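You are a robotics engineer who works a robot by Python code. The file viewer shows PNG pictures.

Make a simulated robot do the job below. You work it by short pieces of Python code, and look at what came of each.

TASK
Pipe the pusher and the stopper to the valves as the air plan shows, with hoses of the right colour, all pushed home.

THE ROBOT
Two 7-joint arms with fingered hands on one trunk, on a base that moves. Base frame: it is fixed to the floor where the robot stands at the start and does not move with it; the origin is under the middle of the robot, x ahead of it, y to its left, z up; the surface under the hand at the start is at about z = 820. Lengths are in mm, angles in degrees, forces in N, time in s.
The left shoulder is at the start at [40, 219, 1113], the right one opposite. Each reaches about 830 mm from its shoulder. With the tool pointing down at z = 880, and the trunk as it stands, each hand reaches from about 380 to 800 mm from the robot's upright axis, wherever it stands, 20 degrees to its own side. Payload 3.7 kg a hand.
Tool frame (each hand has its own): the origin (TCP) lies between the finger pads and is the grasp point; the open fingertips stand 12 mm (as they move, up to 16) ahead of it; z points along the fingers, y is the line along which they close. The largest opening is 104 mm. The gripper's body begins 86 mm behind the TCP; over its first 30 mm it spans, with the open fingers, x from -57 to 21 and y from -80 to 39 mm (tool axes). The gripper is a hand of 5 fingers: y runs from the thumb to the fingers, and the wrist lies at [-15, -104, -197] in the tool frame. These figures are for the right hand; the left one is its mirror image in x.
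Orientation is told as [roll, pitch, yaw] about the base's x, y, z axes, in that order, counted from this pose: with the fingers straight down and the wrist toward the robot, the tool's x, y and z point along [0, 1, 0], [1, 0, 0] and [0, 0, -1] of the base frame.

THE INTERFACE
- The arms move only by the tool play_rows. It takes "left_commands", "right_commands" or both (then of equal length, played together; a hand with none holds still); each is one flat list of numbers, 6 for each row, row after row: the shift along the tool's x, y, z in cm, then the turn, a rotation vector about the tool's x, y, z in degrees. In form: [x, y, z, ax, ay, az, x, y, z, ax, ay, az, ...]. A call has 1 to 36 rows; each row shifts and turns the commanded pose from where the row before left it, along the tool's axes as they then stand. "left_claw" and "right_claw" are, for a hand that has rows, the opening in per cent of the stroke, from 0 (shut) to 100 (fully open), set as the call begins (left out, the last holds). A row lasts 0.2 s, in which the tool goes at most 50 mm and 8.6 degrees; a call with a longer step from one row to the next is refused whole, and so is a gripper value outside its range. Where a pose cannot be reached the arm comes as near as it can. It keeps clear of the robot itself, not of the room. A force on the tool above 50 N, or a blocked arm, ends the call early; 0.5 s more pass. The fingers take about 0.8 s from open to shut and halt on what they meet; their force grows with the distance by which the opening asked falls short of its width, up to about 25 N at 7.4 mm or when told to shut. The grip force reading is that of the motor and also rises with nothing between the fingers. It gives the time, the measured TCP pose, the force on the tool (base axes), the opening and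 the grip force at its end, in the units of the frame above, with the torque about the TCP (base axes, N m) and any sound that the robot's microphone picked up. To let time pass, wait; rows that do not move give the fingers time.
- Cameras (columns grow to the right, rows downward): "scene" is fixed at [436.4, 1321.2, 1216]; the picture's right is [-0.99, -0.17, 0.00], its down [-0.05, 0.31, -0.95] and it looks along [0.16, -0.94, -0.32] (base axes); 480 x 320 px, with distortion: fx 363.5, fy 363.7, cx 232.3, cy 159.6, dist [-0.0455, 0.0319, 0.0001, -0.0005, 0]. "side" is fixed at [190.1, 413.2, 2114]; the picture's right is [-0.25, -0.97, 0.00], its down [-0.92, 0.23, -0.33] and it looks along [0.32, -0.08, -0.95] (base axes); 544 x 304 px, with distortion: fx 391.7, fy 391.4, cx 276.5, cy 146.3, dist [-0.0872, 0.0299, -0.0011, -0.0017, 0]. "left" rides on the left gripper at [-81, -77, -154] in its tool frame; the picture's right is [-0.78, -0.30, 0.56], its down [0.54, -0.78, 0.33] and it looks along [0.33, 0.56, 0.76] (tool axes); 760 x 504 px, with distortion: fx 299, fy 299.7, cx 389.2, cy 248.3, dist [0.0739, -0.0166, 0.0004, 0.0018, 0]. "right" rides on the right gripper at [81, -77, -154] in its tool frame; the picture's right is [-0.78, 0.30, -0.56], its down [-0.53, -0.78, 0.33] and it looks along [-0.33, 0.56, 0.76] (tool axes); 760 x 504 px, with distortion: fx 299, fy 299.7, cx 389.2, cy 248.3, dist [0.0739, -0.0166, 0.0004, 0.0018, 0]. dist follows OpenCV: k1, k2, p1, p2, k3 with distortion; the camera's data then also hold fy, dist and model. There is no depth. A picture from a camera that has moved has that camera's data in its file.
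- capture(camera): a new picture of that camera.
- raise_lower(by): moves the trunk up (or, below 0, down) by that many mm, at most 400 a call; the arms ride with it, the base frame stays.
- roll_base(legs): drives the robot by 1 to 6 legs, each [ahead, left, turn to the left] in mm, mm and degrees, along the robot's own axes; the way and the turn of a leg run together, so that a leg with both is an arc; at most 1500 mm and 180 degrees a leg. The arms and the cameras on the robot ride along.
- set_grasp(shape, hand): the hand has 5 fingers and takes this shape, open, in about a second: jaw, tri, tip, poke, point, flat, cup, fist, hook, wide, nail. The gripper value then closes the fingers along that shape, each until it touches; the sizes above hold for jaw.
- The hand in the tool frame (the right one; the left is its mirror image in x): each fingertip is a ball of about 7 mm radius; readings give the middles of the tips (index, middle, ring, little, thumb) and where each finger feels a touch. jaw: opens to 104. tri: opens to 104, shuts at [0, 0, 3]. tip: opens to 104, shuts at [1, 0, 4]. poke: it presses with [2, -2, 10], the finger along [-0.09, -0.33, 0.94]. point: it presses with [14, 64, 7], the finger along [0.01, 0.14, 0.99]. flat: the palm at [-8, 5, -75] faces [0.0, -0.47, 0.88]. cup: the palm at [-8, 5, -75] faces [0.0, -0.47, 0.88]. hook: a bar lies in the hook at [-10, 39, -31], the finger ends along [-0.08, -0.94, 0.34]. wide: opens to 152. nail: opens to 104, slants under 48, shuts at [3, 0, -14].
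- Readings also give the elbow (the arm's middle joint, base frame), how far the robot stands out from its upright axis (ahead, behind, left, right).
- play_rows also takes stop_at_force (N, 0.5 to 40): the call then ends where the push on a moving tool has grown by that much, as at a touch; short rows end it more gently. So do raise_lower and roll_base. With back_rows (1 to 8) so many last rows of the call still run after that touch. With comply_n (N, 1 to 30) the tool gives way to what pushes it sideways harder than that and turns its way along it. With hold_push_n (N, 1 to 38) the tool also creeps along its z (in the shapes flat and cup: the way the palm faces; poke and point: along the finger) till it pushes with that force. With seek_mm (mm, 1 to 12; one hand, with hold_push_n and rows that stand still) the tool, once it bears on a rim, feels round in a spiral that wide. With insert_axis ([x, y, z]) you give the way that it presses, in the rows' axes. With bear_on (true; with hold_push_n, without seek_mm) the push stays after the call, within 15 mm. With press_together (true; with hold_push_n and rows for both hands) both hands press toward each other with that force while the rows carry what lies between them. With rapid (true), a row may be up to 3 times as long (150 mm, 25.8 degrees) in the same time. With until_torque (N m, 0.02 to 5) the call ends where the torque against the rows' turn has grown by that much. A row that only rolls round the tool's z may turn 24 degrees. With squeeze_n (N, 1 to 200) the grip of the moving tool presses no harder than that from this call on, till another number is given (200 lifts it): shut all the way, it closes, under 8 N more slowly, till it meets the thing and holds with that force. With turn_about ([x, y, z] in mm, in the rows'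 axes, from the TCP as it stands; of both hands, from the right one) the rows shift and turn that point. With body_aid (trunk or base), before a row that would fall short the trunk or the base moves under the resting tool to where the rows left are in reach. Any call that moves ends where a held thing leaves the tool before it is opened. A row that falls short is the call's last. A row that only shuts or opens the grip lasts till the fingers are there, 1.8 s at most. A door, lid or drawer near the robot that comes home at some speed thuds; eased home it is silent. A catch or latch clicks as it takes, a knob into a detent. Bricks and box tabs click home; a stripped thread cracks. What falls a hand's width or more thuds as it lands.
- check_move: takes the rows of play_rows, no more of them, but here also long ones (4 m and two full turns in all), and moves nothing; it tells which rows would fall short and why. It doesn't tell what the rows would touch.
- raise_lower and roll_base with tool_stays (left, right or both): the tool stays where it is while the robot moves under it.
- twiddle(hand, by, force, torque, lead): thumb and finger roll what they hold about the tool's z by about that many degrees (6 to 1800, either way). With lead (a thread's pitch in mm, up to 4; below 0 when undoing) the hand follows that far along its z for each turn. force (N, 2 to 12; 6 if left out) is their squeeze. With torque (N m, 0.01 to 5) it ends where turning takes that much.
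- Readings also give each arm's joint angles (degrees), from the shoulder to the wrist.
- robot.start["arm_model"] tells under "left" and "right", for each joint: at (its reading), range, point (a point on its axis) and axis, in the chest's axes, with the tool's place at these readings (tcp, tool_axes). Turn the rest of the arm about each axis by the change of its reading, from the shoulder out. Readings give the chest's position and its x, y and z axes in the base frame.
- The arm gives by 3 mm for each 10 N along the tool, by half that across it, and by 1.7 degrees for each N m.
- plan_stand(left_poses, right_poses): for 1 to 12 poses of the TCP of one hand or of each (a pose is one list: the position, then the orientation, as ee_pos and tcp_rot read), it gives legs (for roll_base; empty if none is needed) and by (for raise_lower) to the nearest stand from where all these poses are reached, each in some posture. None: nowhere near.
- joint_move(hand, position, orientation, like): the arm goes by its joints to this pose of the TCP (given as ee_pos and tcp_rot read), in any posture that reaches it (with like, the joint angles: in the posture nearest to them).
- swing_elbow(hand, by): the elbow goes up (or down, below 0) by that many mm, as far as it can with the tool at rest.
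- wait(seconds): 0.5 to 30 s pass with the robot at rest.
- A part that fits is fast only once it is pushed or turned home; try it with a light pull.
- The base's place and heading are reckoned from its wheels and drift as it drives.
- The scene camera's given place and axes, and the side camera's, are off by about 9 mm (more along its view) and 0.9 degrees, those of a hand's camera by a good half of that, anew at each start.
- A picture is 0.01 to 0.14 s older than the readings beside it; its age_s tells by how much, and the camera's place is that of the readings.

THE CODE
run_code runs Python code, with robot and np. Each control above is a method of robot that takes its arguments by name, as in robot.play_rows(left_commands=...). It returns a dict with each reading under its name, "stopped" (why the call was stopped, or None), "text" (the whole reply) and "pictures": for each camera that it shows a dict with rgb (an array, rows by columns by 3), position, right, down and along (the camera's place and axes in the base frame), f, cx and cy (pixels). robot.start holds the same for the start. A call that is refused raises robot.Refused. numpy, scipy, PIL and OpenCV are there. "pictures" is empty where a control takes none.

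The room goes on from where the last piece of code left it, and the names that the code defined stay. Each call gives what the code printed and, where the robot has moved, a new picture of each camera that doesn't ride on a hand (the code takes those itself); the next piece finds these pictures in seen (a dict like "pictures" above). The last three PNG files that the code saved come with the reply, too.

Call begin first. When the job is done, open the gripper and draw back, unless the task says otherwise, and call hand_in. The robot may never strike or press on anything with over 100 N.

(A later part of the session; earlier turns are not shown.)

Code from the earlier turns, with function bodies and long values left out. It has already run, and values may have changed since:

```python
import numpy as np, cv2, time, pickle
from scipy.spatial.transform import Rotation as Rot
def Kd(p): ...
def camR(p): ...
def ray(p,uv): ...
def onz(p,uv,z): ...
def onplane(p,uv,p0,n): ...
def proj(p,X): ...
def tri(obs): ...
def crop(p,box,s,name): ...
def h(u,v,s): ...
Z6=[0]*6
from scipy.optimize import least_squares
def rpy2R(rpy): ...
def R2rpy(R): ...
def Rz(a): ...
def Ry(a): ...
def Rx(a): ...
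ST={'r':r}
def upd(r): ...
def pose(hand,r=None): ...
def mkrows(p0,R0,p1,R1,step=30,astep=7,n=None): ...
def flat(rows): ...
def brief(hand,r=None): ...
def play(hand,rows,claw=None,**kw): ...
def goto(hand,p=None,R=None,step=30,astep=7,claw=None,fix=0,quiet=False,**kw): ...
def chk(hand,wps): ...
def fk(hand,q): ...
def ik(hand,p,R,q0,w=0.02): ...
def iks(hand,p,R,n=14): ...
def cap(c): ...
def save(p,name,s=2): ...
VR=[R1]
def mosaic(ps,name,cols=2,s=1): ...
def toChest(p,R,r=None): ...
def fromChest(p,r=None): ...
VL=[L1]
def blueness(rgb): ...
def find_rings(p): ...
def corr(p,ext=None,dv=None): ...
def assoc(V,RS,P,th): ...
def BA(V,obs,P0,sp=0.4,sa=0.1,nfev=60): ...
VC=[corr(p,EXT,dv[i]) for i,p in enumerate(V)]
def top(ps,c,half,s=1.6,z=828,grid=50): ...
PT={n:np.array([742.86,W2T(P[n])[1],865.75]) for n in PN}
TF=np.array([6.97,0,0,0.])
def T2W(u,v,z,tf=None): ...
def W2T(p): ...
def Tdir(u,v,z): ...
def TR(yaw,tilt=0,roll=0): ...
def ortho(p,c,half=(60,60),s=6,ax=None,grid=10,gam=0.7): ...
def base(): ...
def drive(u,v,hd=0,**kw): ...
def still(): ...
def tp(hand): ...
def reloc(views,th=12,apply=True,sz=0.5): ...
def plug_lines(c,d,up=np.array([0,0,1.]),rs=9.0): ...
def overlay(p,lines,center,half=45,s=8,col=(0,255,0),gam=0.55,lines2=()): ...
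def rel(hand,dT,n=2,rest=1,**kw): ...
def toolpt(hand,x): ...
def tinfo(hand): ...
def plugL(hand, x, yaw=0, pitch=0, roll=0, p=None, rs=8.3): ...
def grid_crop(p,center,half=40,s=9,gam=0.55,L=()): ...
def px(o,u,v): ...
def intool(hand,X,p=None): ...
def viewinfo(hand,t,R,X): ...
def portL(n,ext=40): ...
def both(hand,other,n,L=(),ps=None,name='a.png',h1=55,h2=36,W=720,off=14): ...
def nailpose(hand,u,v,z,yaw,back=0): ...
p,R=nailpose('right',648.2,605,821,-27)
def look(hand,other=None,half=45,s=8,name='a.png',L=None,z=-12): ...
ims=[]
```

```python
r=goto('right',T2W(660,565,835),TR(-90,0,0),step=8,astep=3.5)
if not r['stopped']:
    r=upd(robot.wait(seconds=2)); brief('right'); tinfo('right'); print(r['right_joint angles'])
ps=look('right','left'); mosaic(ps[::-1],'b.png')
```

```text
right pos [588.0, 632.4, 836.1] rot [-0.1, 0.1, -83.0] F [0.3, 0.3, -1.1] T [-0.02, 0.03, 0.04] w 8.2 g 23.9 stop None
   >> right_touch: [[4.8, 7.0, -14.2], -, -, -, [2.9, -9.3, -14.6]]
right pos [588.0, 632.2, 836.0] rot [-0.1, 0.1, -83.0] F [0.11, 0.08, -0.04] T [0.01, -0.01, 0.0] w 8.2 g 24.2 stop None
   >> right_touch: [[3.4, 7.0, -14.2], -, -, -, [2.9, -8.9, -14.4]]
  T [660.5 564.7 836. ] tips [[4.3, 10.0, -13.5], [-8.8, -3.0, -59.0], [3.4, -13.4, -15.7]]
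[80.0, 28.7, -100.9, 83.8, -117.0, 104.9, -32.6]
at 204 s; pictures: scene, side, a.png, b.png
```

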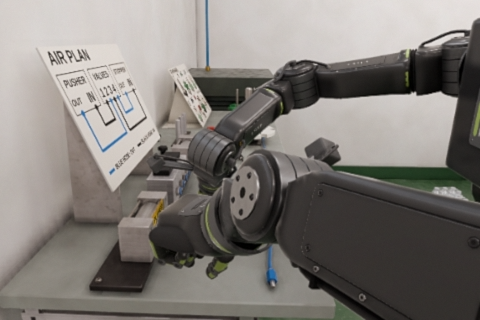

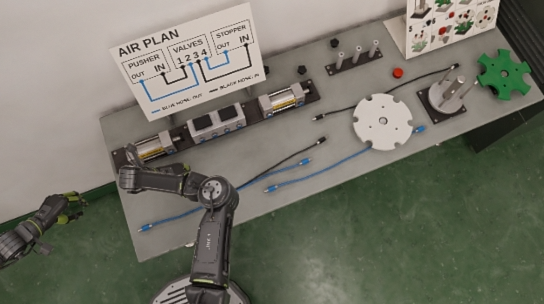

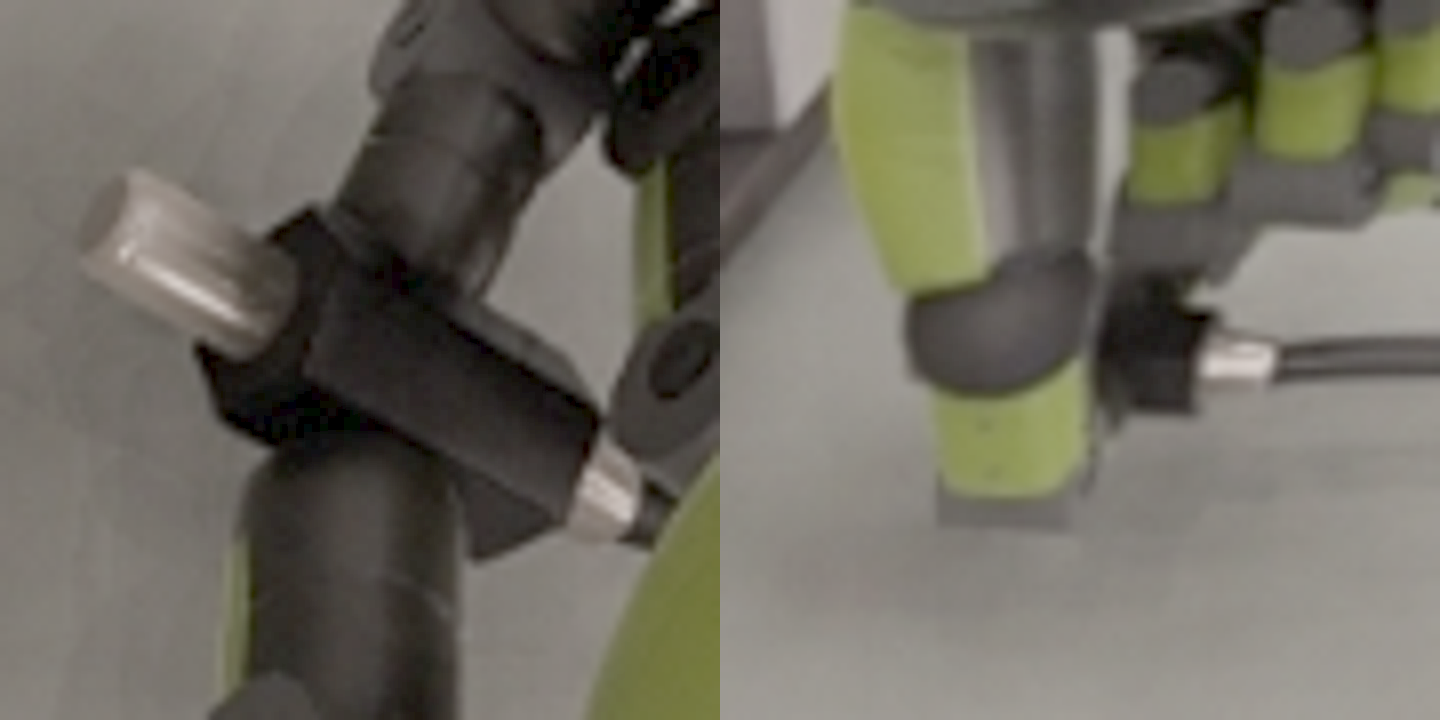

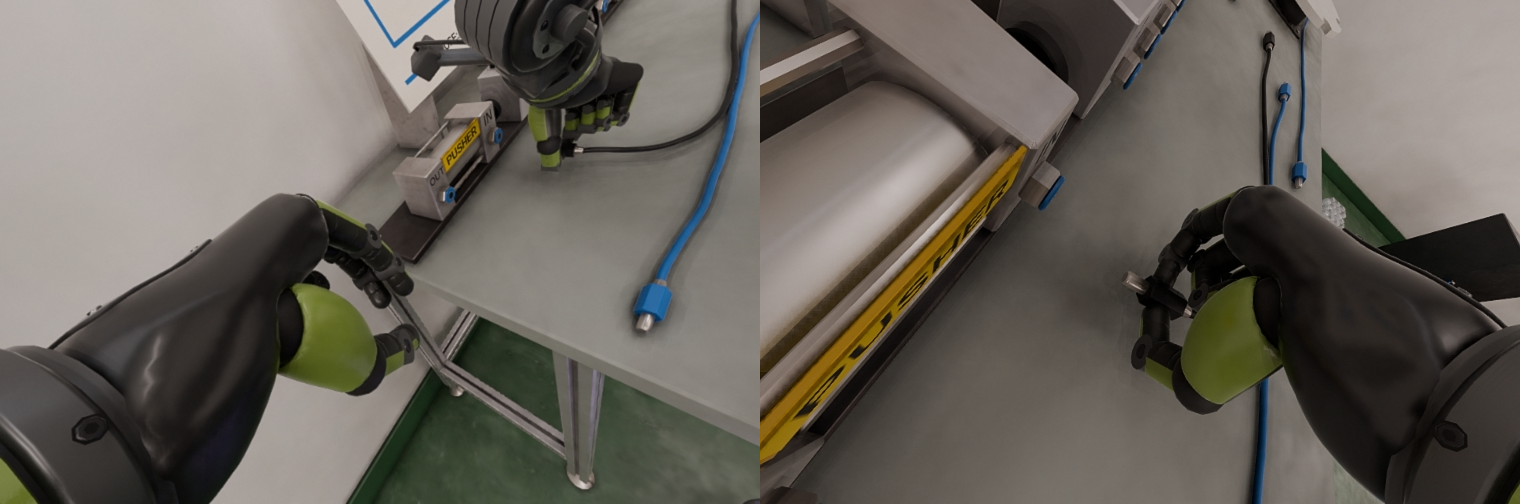

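```python
def pdir(hand,yaw,pitch):
    sg=1 if hand=='right' else -1
    return np.array([sg*np.cos(np.radians(pitch))*np.cos(np.radians(yaw)),np.cos(np.radians(pitch))*np.sin(np.radians(yaw)),np.sin(np.radians(pitch))])
def toolcam(p):
    # camera (corrected) expressed in the tool frame, nominal mount
    hand=p['cam']; q=dict(p); q['position']=CAMTM[hand].copy(); q['right'],q['down'],q['along']=CAMRM[hand].T; return corr(q)
CAMTM={};CAMRM={}
for hand,vs in (('right',VR),('left',VL)):
    CAMTM[hand]=np.mean([v['tR'].T@(v['position']-v['tp']) for v in vs],0)
    CAMRM[hand]=Rot.from_matrix(np.array([v['tR'].T@camR(v) for v in vs])).mean().as_matrix()
    print(CAMTM[hand],np.std([v['tR'].T@(v['position']-v['tp']) for v in vs],0))
def tcrop(p,L=(),L2=(),half=45,s=10,c=(5,0,-13),gam=0.55):
    hand=p['cam']; tc=toolcam(p); cc=np.array(c,float)*[1 if hand=='right' else -1,1,1]
    im=overlay(tc,L,cc,half=half,s=s,lines2=L2,gam=gam); uv=proj(tc,cc)
    return im,(int(uv[0]-half),int(uv[1]-half),s)
def plugLT(hand,x,rs=8.2):
    d=pdir(hand,x[3],x[4]); up=Rot.from_rotvec(d*np.radians(x[5] if len(x)>5 else 30)).apply([0,0,-1.])
    return plug_lines(np.array(x[:3]),d,up=up,rs=rs)
def fitplug(p,o,picks,pinch=(3.5,-1.3,-14.3),sp=(0.6,0.9)):
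    hand=p['cam']; tc=toolcam(p); sg=1 if hand=='right' else -1
    def f(x):
        d=pdir(hand,x[3],x[4]); res=[(proj(tc,x[:3]+s_*d)-np.array(px(o,*uv)))/0.5 for s_,uv in picks]
        q=x[:3]+d*(sg*pinch[0]-x[0])/d[0]
        return np.r_[np.concatenate(res),(q[1]-pinch[1])/sp[0],(q[2]-pinch[2])/sp[1],x[3]/5,x[4]/10]
    s=least_squares(f,np.array([0,-1,-14,0,0.])); x=s.x; d=pdir(hand,x[3],x[4])
    print('plug centre',x[:3],'yaw,pitch',x[3:],'tip',x[:3]+27*d,'res',s.fun[:-4]*0.5,'sd',np.sqrt(np.diag(np.linalg.inv(s.jac.T@s.jac))))
    return x
pa=ps[0]; uv=proj(corr(pa),toolpt('right',(5,0,-12))); o1=(int(uv[0]-45),int(uv[1]-45),8)
x=fitplug(pa,o1,[(27,(107,215)),(13,(250,296)),(-21.5,(620,510))])
im,o=tcrop(pa,plugLT('right',np.r_[x,30])); im0,o=tcrop(pa); mosaic([im0,im],'a.png',s=0.85)
```

```text
[  80.4  -76.4 -153.2] [0.5 0.6 1. ]
[ -80.5  -77.6 -153.4] [0.8 0.8 0.8]
plug centre [  1.3  -0.8 -14.4] yaw,pitch [-2.8 -0.3] tip [ 28.2  -2.1 -14.6] res [-1.  -0.6  1.2  0.8 -0.3 -0.1] sd [0.4 0.4 0.7 0.7 1. ]
at 204 s; pictures: a.png
```

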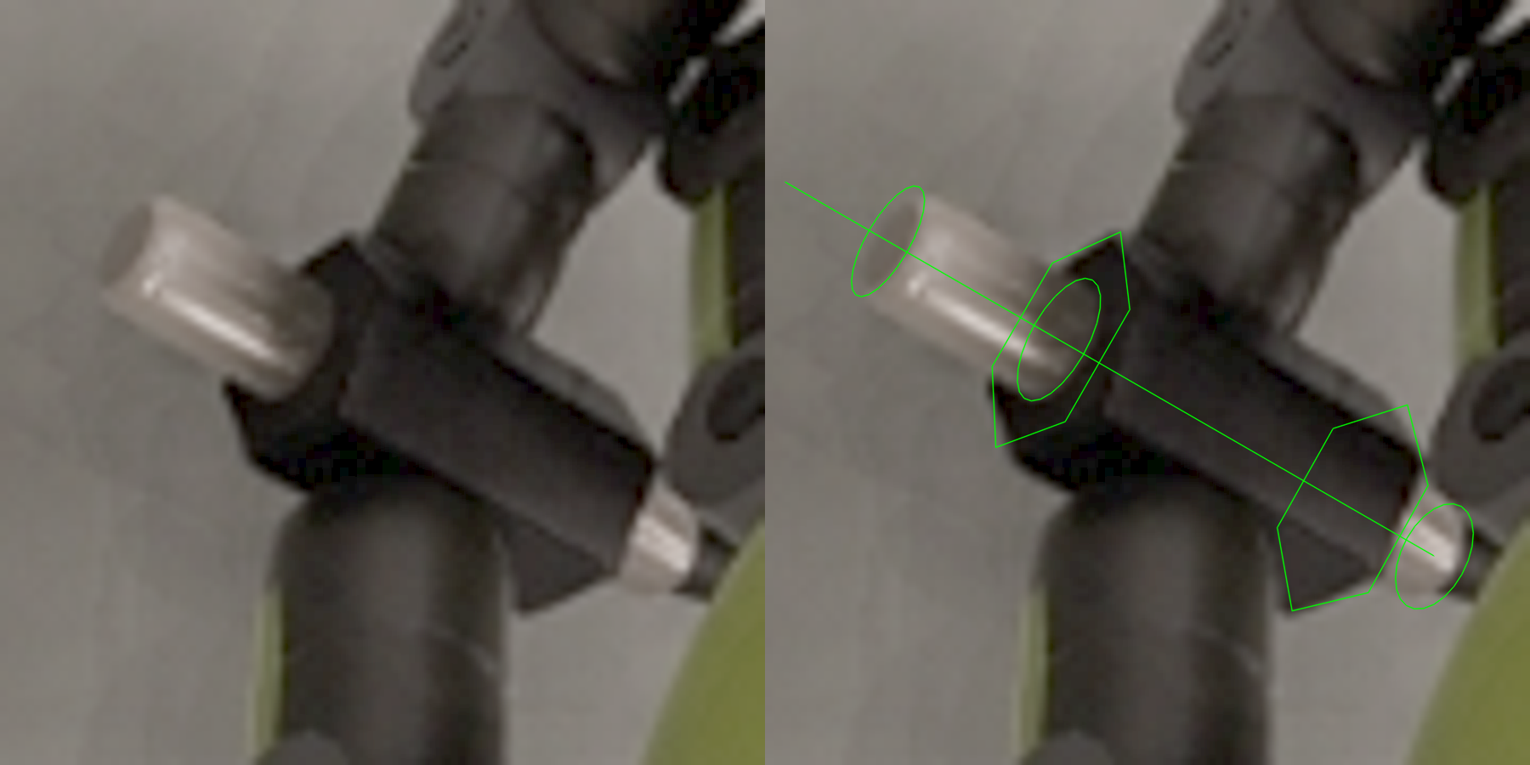

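```python
def fitplug(p,o,picks,front=(),back=(),pinch=(3.5,-1.3,-14.3),sp=(0.6,0.9),sc=1.0,rs=8.2,verbose=True):
    hand=p['cam']; tc=toolcam(p); sg=1 if hand=='right' else -1
    P_=lambda uv: np.array(px(o,uv[0]/sc,uv[1]/sc))
    def f(x):
        d=pdir(hand,x[3],x[4]); res=[(proj(tc,x[:3]+s_*d)-P_(uv))/0.8 for s_,uv in picks]
        L=plugLT(hand,x,rs)
        for H,pts in ((L[2],front),(L[3],back)):
            if not len(pts): continue
            q=proj(tc,H[:6])
            for uv in pts:
                e=q-P_(uv); res.append(e[np.argmin((e**2).sum(1))]/0.6)
        q=x[:3]+d*(sg*pinch[0]-x[0])/d[0]
        return np.r_[np.concatenate(res),(q[1]-pinch[1])/sp[0],(q[2]-pinch[2])/sp[1],x[3]/6,x[4]/10,(x[5]-30)/100]
    s=min([least_squares(f,np.array([0,-1,-14,0,0.,r0])) for r0 in (0,15,30,45)],key=lambda s:s.cost); x=s.x; d=pdir(hand,x[3],x[4])
    if verbose: print('plug centre',x[:3],'yaw,pitch,roll',x[3:],'tip',x[:3]+27*d,'res',s.fun[:-5]*0.7,'sd',np.sqrt(np.diag(np.linalg.inv(s.jac.T@s.jac))))
    return x
x=fitplug(pa,o,[(27,(130,247)),(-21,(660,545))],front=[(352,235),(340,405),(250,462),(225,382)],back=[(655,462),(618,572),(523,613)],sc=0.85)
im,o=tcrop(pa,plugLT('right',x)); mosaic([im],'a.png',cols=1)
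```

```text
plug centre [  1.2  -0.7 -14.3] yaw,pitch,roll [-5.2 -5.6 42.6] tip [ 28.   -3.1 -16.9] res [ 0.9 -0.1 -1.   0.3 -0.2 -0.6 -0.7  0.7  0.  -0.8 -0.6  0.8  0.7 -0.1 -0.2  0.2  0.9 -0.2] sd [0.4 0.4 0.7 0.6 0.9 1.4]
at 204 s; pictures: a.png
```

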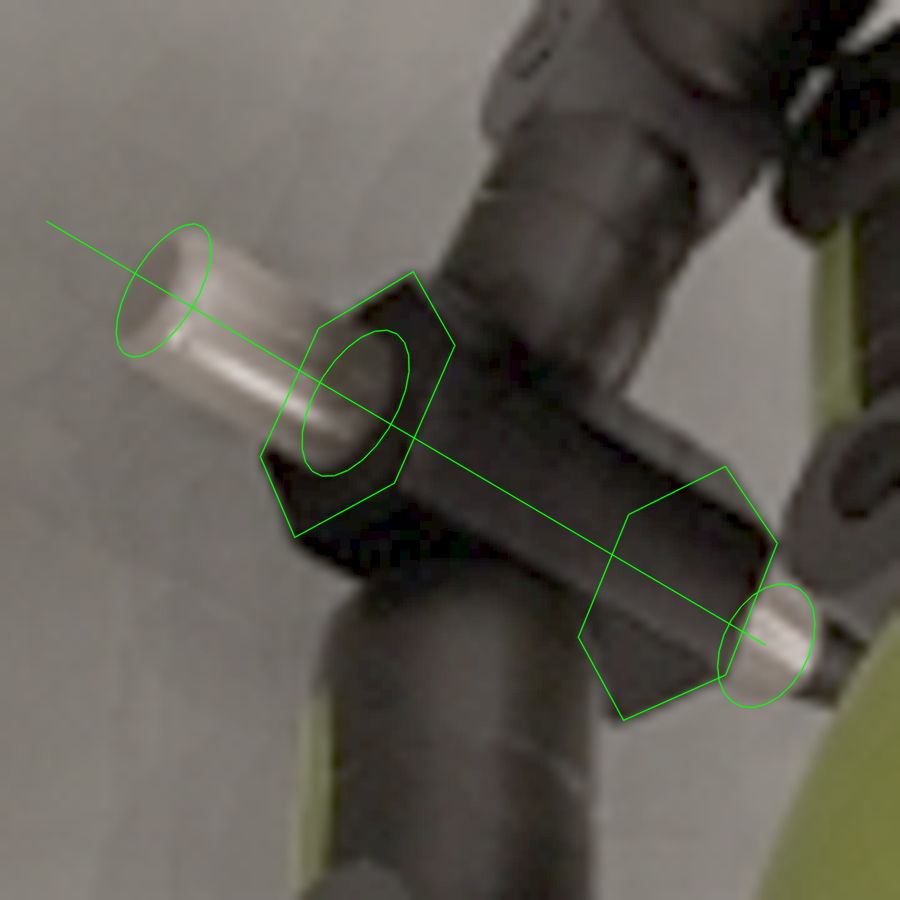

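```python
PLUG={'right':x.copy()}
def insert_pose(hand,n,gap,roll=0,dv=0,dz=0):
    x=PLUG[hand]; d=pdir(hand,x[3],x[4]); tip=x[:3]+27*d; sg=1 if hand=='right' else -1
    R=TR(-90*sg,0,roll); w=R@d; u=Tdir(1,0,0); ax=np.cross(w,u)
    R=Rot.from_rotvec(ax/np.linalg.norm(ax)*np.arcsin(np.linalg.norm(ax))).as_matrix()@R
    return T2W(*(PT[n]+[-gap,dv,dz]))-R@tip,R
t,o=(770,850,920),(-15,-30,0)
viewinfo('left',T2W(*t),TR(*o),T2W(740,558,866))
chk('left',[(T2W(*t),TR(*o))])
p,R=insert_pose('right','PI',10,roll=5); print(W2T(p),R2rpy(R))
p2,R=insert_pose('right','PI',-16,roll=5)
chk('right',[(p,R),(p2,R)])
```

```text
cam [ 697.1  876.4 1093.5] wrist [ 698.4  984.6 1083.1] px 670 187 dist 394
every row is in reach
left fingertips at the last pose, as now bent (base frame): [[676.0, 913.0, 922.0], [679.0, 929.0, 913.0], [664.0, 975.0, 956.0], [664.0, 988.0, 957.0], [647.0, 926.0, 919.0]]
[703.2 559.4 851.7] [ -6.1   4.7 -88.5]
every row is in reach
right fingertips at the last pose, as now bent (base frame): [[662.0, 624.0, 864.0], [654.0, 633.0, 911.0], [639.0, 633.0, 920.0], [627.0, 633.0, 926.0], [661.0, 647.0, 867.0]]
at 204 s; pictures: scene, side
```

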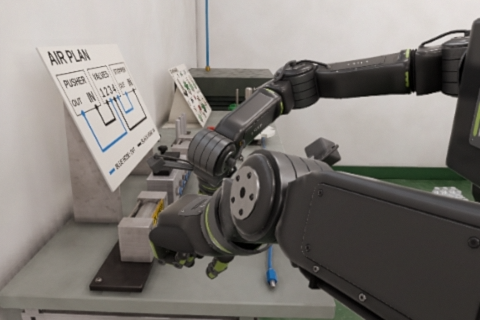

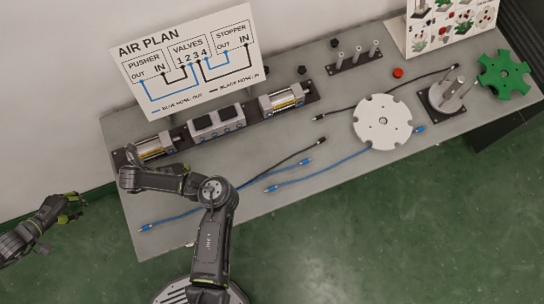

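```python
def W2T0(p): return Rz(-6.97)@np.asarray(p)
print('BL',W2T0(tri([(VC[9],h(1043,244,2)),(VC[0],h(543,184,2)),(VC[11],(307,82)),(VC[14],(555,90)),(VC[13],(579,98))])[0]))
print('BR',W2T0(tri([(VC[2],(490,95)),(VC[4],(231,91)),(VC[5],(248,78))])[0]))
print('TR',W2T0(tri([(VC[0],h(1196,238,2)),(VC[1],(699,58))])[0]))
print('valve top',W2T0(tri([(VC[5],(167,252)),(VC[6],(328,123)),])[0]))
p,R=insert_pose('right','PI',-14,roll=5); print('cam at home',W2T(p+R@CAMTM['right']))
```

```text
BL [854.2 587.6 922.6]
BR [853.3 168.7 924.1]
TR [ 973.7  160.9 1198.8]
valve top [780.6 357.  888.7]
cam at home [ 828.8  614.8 1001.3]
at 204 s; pictures: none, as the robot has not moved
```

```python
r=goto('left',T2W(770,850,920),TR(-15,-30,0),step=20)
p,R=insert_pose('right','PI',25,roll=5); r=goto('right',p,R,step=5,astep=2)
p,R=insert_pose('right','PI',10,roll=5); r=goto('right',p,R,step=4,fix=2); still(); brief('right')
def plugW(hand):
    p,R=pose(hand); return [L@R.T+p for L in plugLT(hand,PLUG[hand])]
def tipT(hand):
    x=PLUG[hand]; p,R=pose(hand); d=pdir(hand,x[3],x[4]); return W2T(p+R@(x[:3]+27*d)),Rz(-TF[0])@R@d
def both(hand,other,n,name='a.png',h1=45,h2=30,W=720,model=True):
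    ps=[cap(hand)]+([cap(other)] if other else []); tt,dd=tipT(hand)
    cc=T2W(*(tt+np.array([-3,0,0]))); ims=[]
    for p,hf in zip(ps,(h1,h2)):
        s=W//(2*hf); L=plugW(hand) if model else []
        im=overlay(p,[L[0],L[2]] if L else [],cc,half=hf,s=s,lines2=portL(n,ext=max(5,PT[n][0]-tt[0])))
        ims.append(np.pad(im,((0,W-im.shape[0]),(0,W-im.shape[1]),(0,0))))
    mosaic(ims,name,cols=len(ims)); print('tip-port',tt-PT[n],'dir',np.round(np.degrees(dd[1:]),1)); return ps
ps=both('right','left','PI'); mosaic(ps[::-1],'b.png')
```

```text
left pos [662.4, 924.9, 920.2] rot [-30.5, 0.0, -8.4] F [-0.9, -0.2, 0.6] T [0.01, 0.03, 0.0] w 17.3 g 0.0 stop None
   >> right_touch: [[3.2, 6.1, -13.5], -, -, -, [3.9, -9.0, -15.1]]
right pos [615.5, 629.7, 851.5] rot [-5.9, 4.9, -88.7] F [-0.1, 0.0, -0.6] T [-0.03, -0.03, 0.0] w 8.3 g 24.3 stop None
   >> right_touch: [[2.7, 5.5, -14.0], -, -, -, [3.7, -9.3, -15.7]]
right pos [631.5, 630.0, 851.9] rot [-6.0, 4.7, -88.6] F [-0.3, 0.0, -0.2] T [-0.06, 0.0, 0.02] w 8.3 g 24.2 stop None
   >> right_touch: [[2.8, 5.9, -14.0], -, -, -, [3.4, -9.6, -15.3]]
right pos [631.6, 630.2, 852.0] rot [-6.0, 4.7, -88.6] F [0.09, 0.16, 0.0] T [0.01, 0.0, 0.03] w 8.3 g 23.8 stop None
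   >> right_touch: [[3.7, 5.9, -14.5], -, -, -, [3.4, -9.4, -15.3]]
tip-port [-9.6 -1.8  0.4] dir [-0.1  0.1]
at 211 s; pictures: scene, side, a.png, b.png
```

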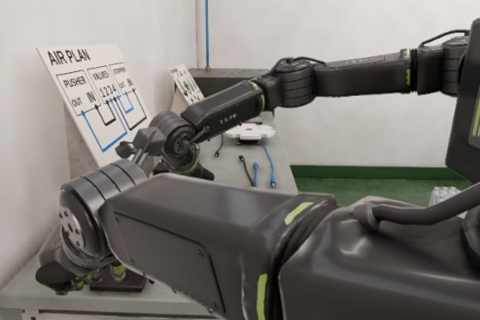

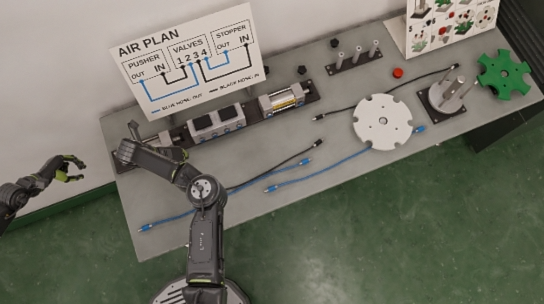

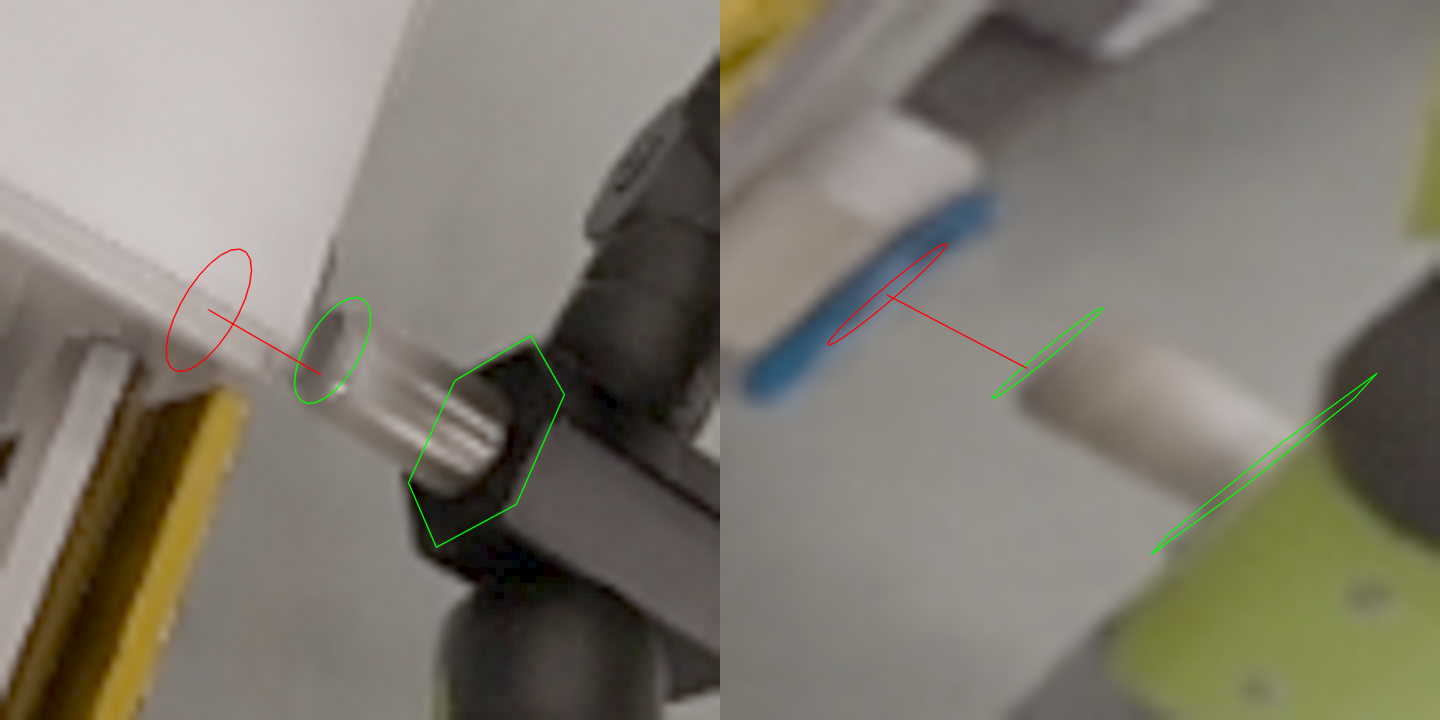

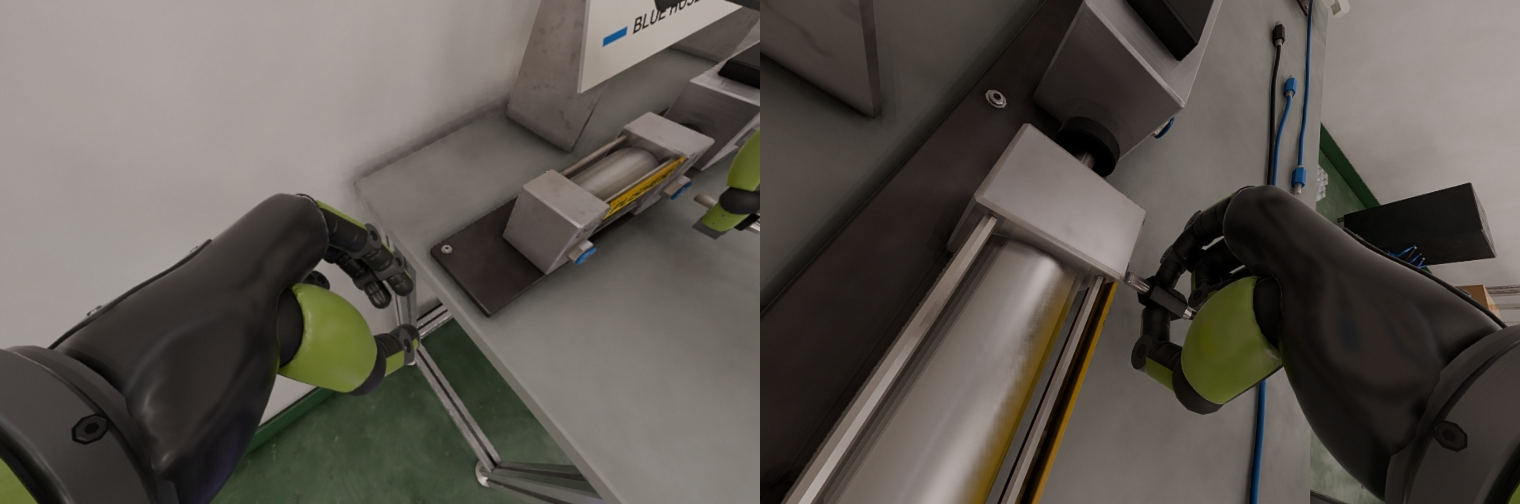

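```python
def trim(hand,n,gap,dv=0,dz=0,it=4,tol=0.45,g=0.8):
    for k in range(it):
        tt,dd=tipT(hand); e=PT[n]+[-gap,dv,dz]-tt
        print('  err',e)
        if np.abs(e[1:]).max()<tol and abs(e[0])<1.5: break
        r=rel(hand,e*g,n=max(2,int(np.linalg.norm(e)/2)),rest=2)
        if r['stopped']: brief(hand); break
    print('  final',tipT(hand)[0]-PT[n])
trim('right','PI',4); still()
ps=both('right','left','PI')
```

```text
err [ 5.6  1.8 -0.4]
  err [ 1.5 -0.   1. ]
  err [-0.5  0.6 -0.5]
  err [-0.4  0.5 -0.5]
  final [-5.5  0.9 -0.7]
tip-port [-5.6  0.9 -0.8] dir [-0.1  0.1]
at 216 s; pictures: scene, side, a.png
```

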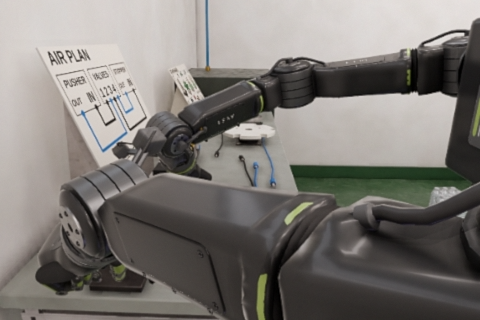

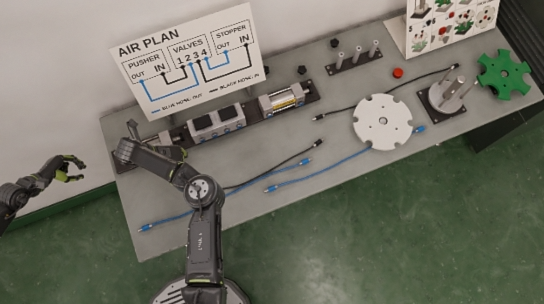

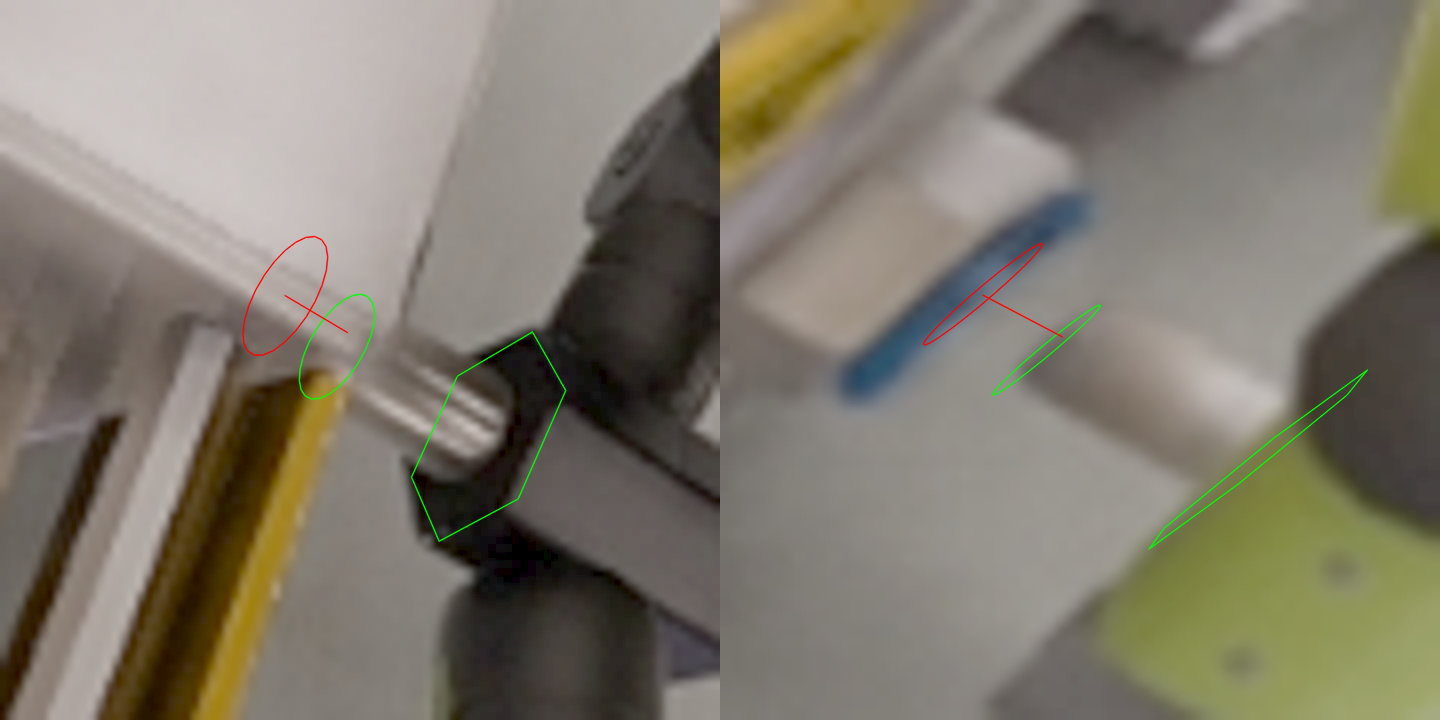

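```python
rel('right',(0,-0.5,0.7),rest=1)
def feed(hand,dist,f,step=0.8,**kw):
    p0,R0=pose(hand); r=play(hand,mkrows(p0,R0,p0+Tdir(dist,0,0),R0,step=step),stop_at_force=f,**kw); return r
def fT(hand): 
    r=ST['r']; return Rz(-TF[0])@np.array(r.get(hand+'_mean force',r[hand+'_force']))
r=feed('right',20,6); brief('right'); still(); print(fT('right'))
ps=both('right','left','PI')
```

```text
right pos [640.3, 632.9, 850.2] rot [-6.0, 4.7, -88.6] F [-3.1, -1.2, 0.4] T [0.02, -0.1, -0.01] w 8.3 g 24.1 stop stopped in row 12 (right hand): the force on the tool changed by as much as was asked; the commanded pose now lies on the row's line, as far along as the tool got
   >> right_touch: [[2.8, 5.9, -14.1], -, -, -, [3.2, -8.0, -14.8]]
   >> stopped in row 12 (right hand): the force on the tool changed by as much as was asked; the commanded pose now lies on the row's line, as far along as the tool got
[-3.9  0.1 -0. ]
tip-port [-0.8 -0.2 -0.9] dir [-0.1  0.1]
at 223 s; pictures: scene, side, a.png
```

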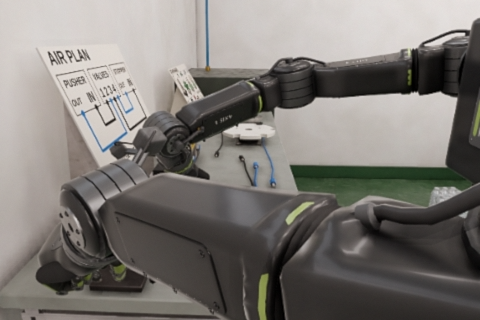

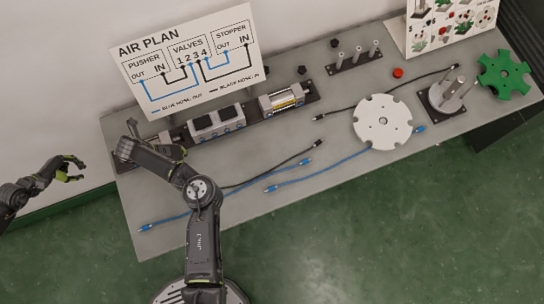

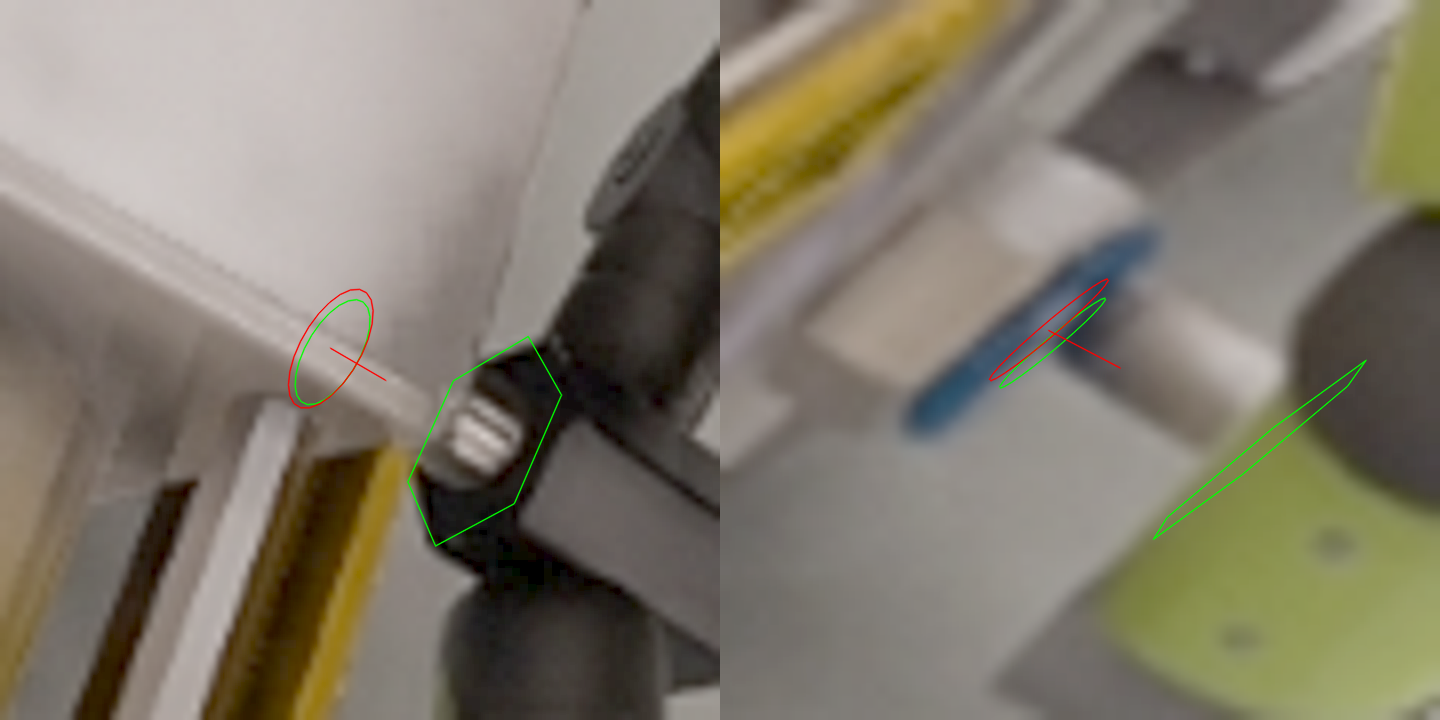

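```python
def uaxis(hand): return [float(v) for v in pose(hand)[1].T@Tdir(1,0,0)]
r=play('right',[Z6]*10,hold_push_n=10,seek_mm=3,insert_axis=uaxis('right')); brief('right'); still(); print(fT('right'))
ps=both('right','left','PI')
```

```text
right pos [650.1, 636.7, 850.4] rot [-7.3, 5.0, -89.4] F [-4.19, -0.87, -0.5] T [0.03, -0.08, 0.04] w 7.7 g 24.0 stop stopped in row 10 (right hand): it sank and bears again, or is held from two sides; the commanded pose is now the measured one
   >> right_touch: [[3.0, 7.4, -13.8], -, -, -, [2.3, -8.2, -14.9]]
   >> the right tool went since the first touch: [7.9, 2.4, -2.0]
   >> stopped in row 10 (right hand): it sank and bears again, or is held from two sides; the commanded pose is now the measured one
[-4.5 -1.   0.5]
tip-port [ 9.8  2.1 -1.9] dir [-0.7 -1.3]
at 229 s; pictures: scene, side, a.png
```

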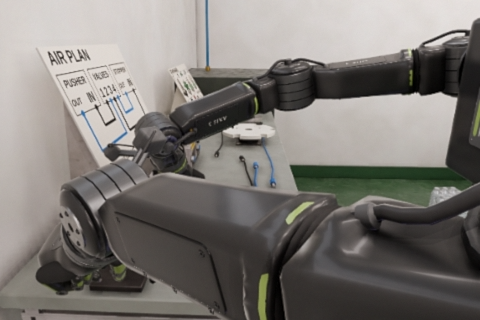

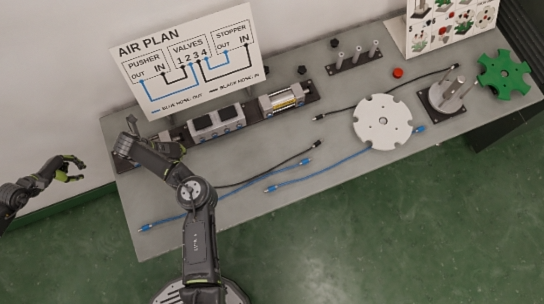

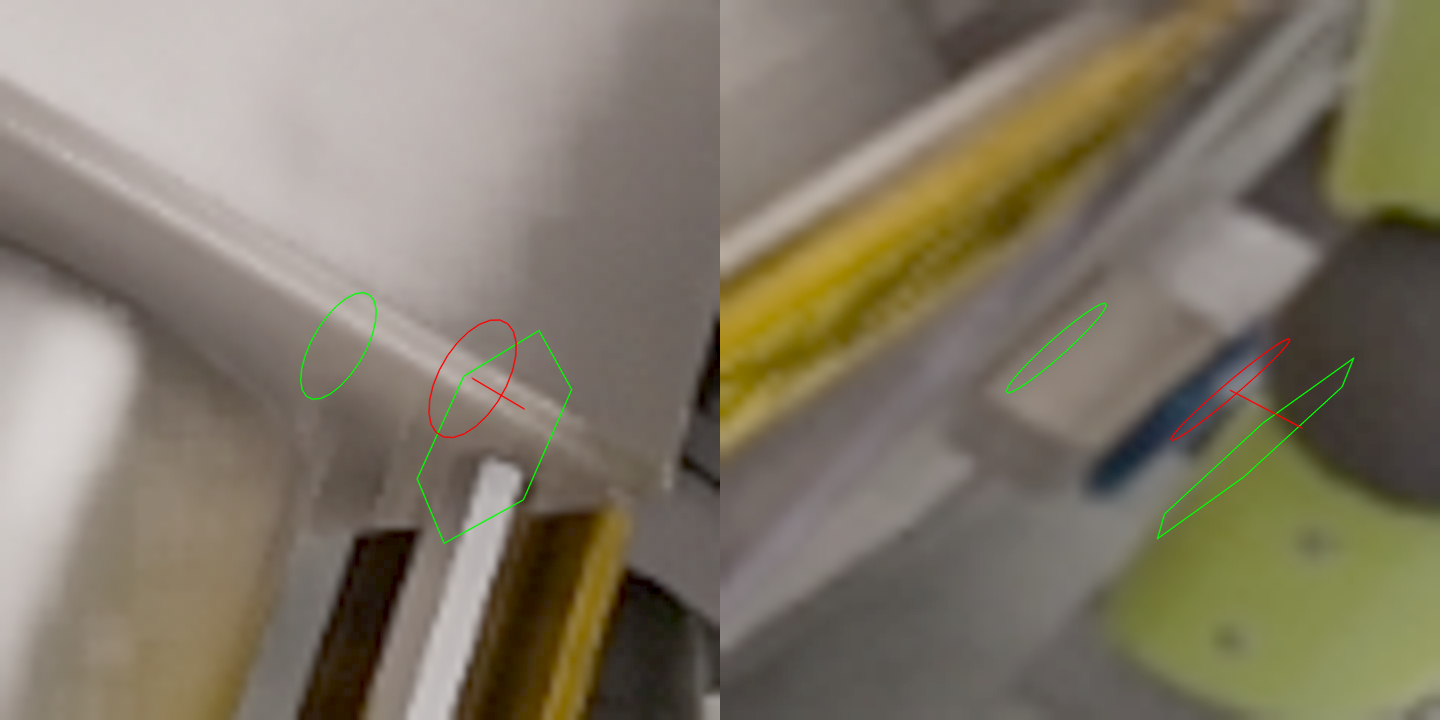

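```python
def tT(hand): return Rz(-TF[0])@np.array(ST['r'][hand+'_ft_torque'])
def sounds(r): return [l for l in r['text'].split('\n') if 'sound' in l.lower() or 'click' in l.lower() or 'hear' in l.lower()]
def pushsteps(hand,n,steps,fmax=22,d=1.0):
    for k in range(steps):
        r=rel(hand,(d,0,0),n=2,rest=3); F=fT(hand)
        print(k,'tip',tipT(hand)[0]-PT[n],'F',F,'T',np.round(tT(hand),2).tolist(),'w',r[hand+'_gripper_width'],sounds(r),r['stopped'])
        if r['stopped'] or -F[0]>fmax or sounds(r): break
pushsteps('right','PI',8,fmax=18)
print(ST['r']['text'])
ps=both('right','left','PI')
```

```text
0 tip [10.1  2.  -1.9] F [-7.2 -0.7  0.9] T [-0.0, -0.11, 0.0] w 7.7 [] None
1 tip [10.3  2.1 -2. ] F [-9.9 -0.6  0.8] T [0.0, -0.14, 0.03] w 7.8 [] None
2 tip [10.4  2.1 -1.9] F [-11.   -0.4   0.2] T [0.03, -0.16, 0.02] w 7.8 [] None
3 tip [ 9.3  1.1 -1.8] F [-12.2  -0.5   0.2] T [-0.03, -0.2, 0.04] w 7.8 [] None
4 tip [10.3  1.5 -2.4] F [-14.8  -0.5   0.2] T [-0.0, -0.27, -0.02] w 7.8 [] None
5 tip [10.6  1.6 -2.4] F [-16.3  -2.1   0.7] T [0.02, -0.25, -0.01] w 7.8 [] None
6 tip [13.8  1.7 -2.8] F [-13.8  -1.9   0.2] T [0.0, -0.15, -0.05] w 7.7 ['heard: snap'] None
t: 236.4
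left_ee_pos: [664.1, 924.8, 921.2]
left_tcp_rot: [-30.5, 0.0, -8.4]
left_force: [0.3, 0.5, 0.3]
left_mean force: [-0.11, -0.02, -0.11]
left_ft_torque: [0.0, -0.02, 0.0]
left_gripper_width: 17.3
left_gripper_force: 0.0
left_shape: tri
left_fingertips: [[-8.8, 14.1, 4.6], [8.2, 14.5, 4.3], [24.9, -6.8, -55.2], [35.8, -7.7, -61.5], [0.0, -15.6, 3.3]]
left_joint angles: [81.7, 30.8, -92.9, 72.5, -85.5, 35.0, -148.3]
left_elbow: [326.2, 1201.0, 1133.3]
right_ee_pos: [654.1, 636.9, 849.5]
right_tcp_rot: [-7.4, 4.9, -89.5]
right_force: [-11.1, -3.5, -0.2]
right_mean force: [-13.52, -3.45, 0.23]
right_ft_torque: [0.02, -0.15, -0.05]
right_gripper_width: 7.7
right_gripper_force: 24.1
right_shape: nail
right_fingertips: [[3.5, 11.4, -14.0], [-8.8, -3.0, -59.0], [-25.2, -3.6, -65.8], [-37.3, -5.9, -71.4], [1.5, -12.1, -16.8]]
right_touch: [[2.4, 7.0, -13.6], -, -, -, [1.1, -9.1, -15.2]]
right_joint angles: [81.3, 17.2, -97.8, 50.4, -110.2, 102.5, -52.3]
right_elbow: [433.8, 552.2, 1124.2]
right joints allow a turn about the tool's z of: [20.0, -120.0]
trunk travel left (down, up): [-410.0, 61.0]
robot x, y, heading: [58.9, 798.7, 7.0]
stands out: [680.0, 336.0, 432.0, 365.0]
chest position: [57.8, 800.0, 1172.4]
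chest axes: [[0.9924, 0.1232, -0.0017], [-0.1232, 0.9924, 0.0002], [0.0018, 0.0, 1.0]]
heard: snap
tip-port [13.8  1.7 -2.8] dir [-0.9 -1.3]
at 236 s; pictures: scene, side, a.png
```

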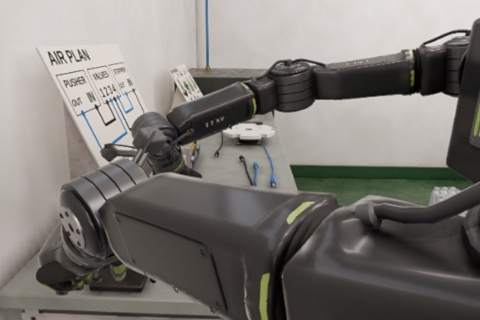

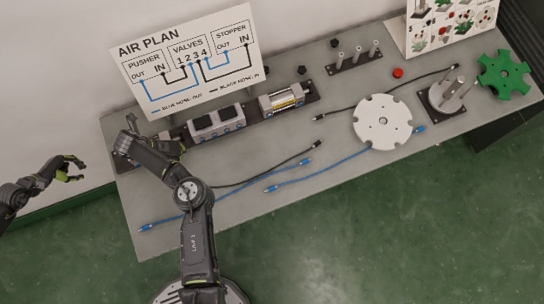

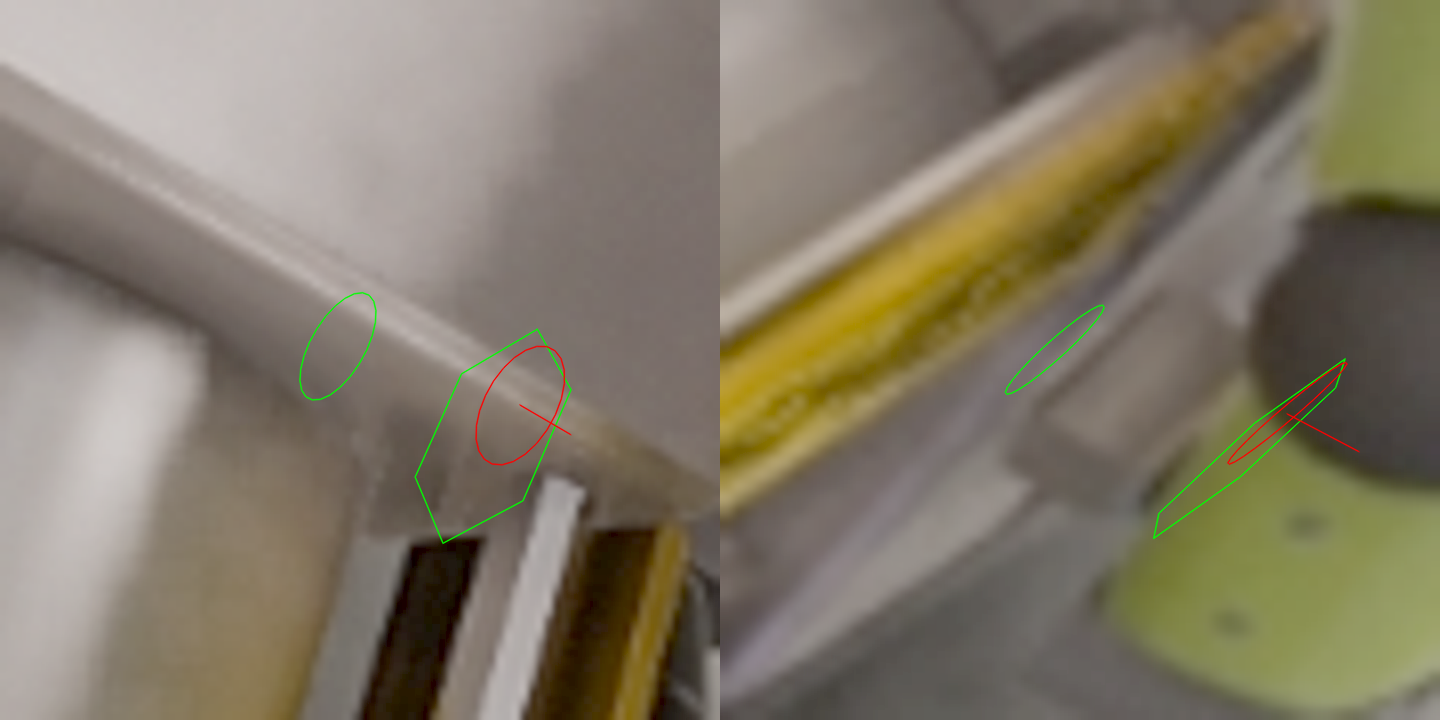

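```python
pushsteps('right','PI',2,fmax=20)
def pulltest(hand,n,fp=5):
    for k in range(16):
        F=fT(hand); d=-2.0 if F[0]<-6 else -1.0
        r=rel(hand,(d,0,0),n=2,rest=3); F=fT(hand)
        print(' pull tip',tipT(hand)[0]-PT[n],'F',F,'w',r[hand+'_gripper_width'],sounds(r),r['stopped'])
        if r['stopped'] or F[0]>fp: break
pulltest('right','PI')
```

```text
0 tip [13.9 -0.3 -2.8] F [-12.   -2.3   0.1] T [0.04, -0.19, -0.06] w 7.7 [] None
1 tip [14.9  0.9 -2.8] F [-12.1  -2.1  -0.7] T [0.01, -0.13, -0.03] w 7.8 [] None
 pull tip [14.6  1.  -2.7] F [-8.9 -2.7  0. ] w 7.8 [] None
 pull tip [13.5  0.9 -2.3] F [-4.1 -2.  -0.8] w 7.8 [] None
 pull tip [13.1  1.  -2. ] F [-2.8 -2.5 -1.3] w 8.0 [] None
 pull tip [14.3  0.8 -1.9] F [-0.3 -2.3  0.1] w 7.7 [] None
 pull tip [13.   1.3 -1.2] F [ 3.2 -2.4 -1.1] w 7.8 [] None
 pull tip [12.7  1.2 -1.4] F [ 4.6 -2.5 -0.7] w 8.4 [] None
 pull tip [12.4  1.3 -1.5] F [ 6.7 -2.8 -0.7] w 8.5 [] None
at 246 s; pictures: scene, side
```

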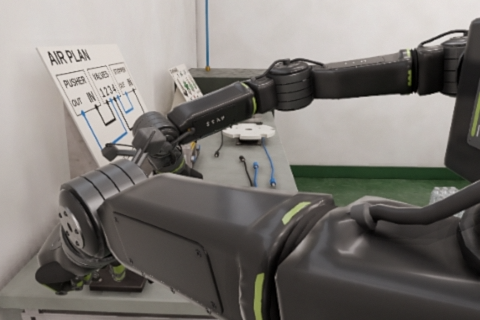

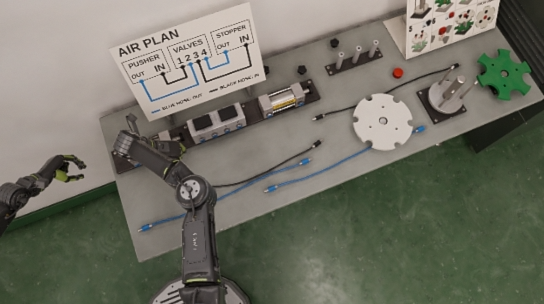

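```python
r=rel('right',(7,0,0),n=6,rest=3); print(tipT('right')[0]-PT['PI'],fT('right'),sounds(r))
pushsteps('right','PI',6,fmax=19)
```

```text
[15.   1.3 -3. ] [-6.6 -2.3  1.1] []
0 tip [15.5  1.3 -3. ] F [-9.4 -3.   0.4] T [0.06, -0.13, -0.05] w 8.5 [] None
1 tip [15.5  0.7 -3.4] F [-11.9  -3.8  -0.1] T [0.05, -0.16, -0.04] w 8.5 [] None
2 tip [15.6  0.7 -3.4] F [-13.   -2.8   0.8] T [0.07, -0.16, -0.11] w 8.5 [] None
3 tip [16.   0.6 -3.4] F [-15.2  -3.1   1.4] T [0.1, -0.24, -0.05] w 8.1 [] None
4 tip [15.8 -0.6 -2.9] F [-16.9  -3.5   1.7] T [0.0, -0.23, -0.09] w 7.5 [] None
5 tip [16.3 -0.5 -2.8] F [-18.1  -3.2   1.9] T [0.04, -0.25, -0.07] w 7.5 [] None
at 255 s; pictures: scene, side
```

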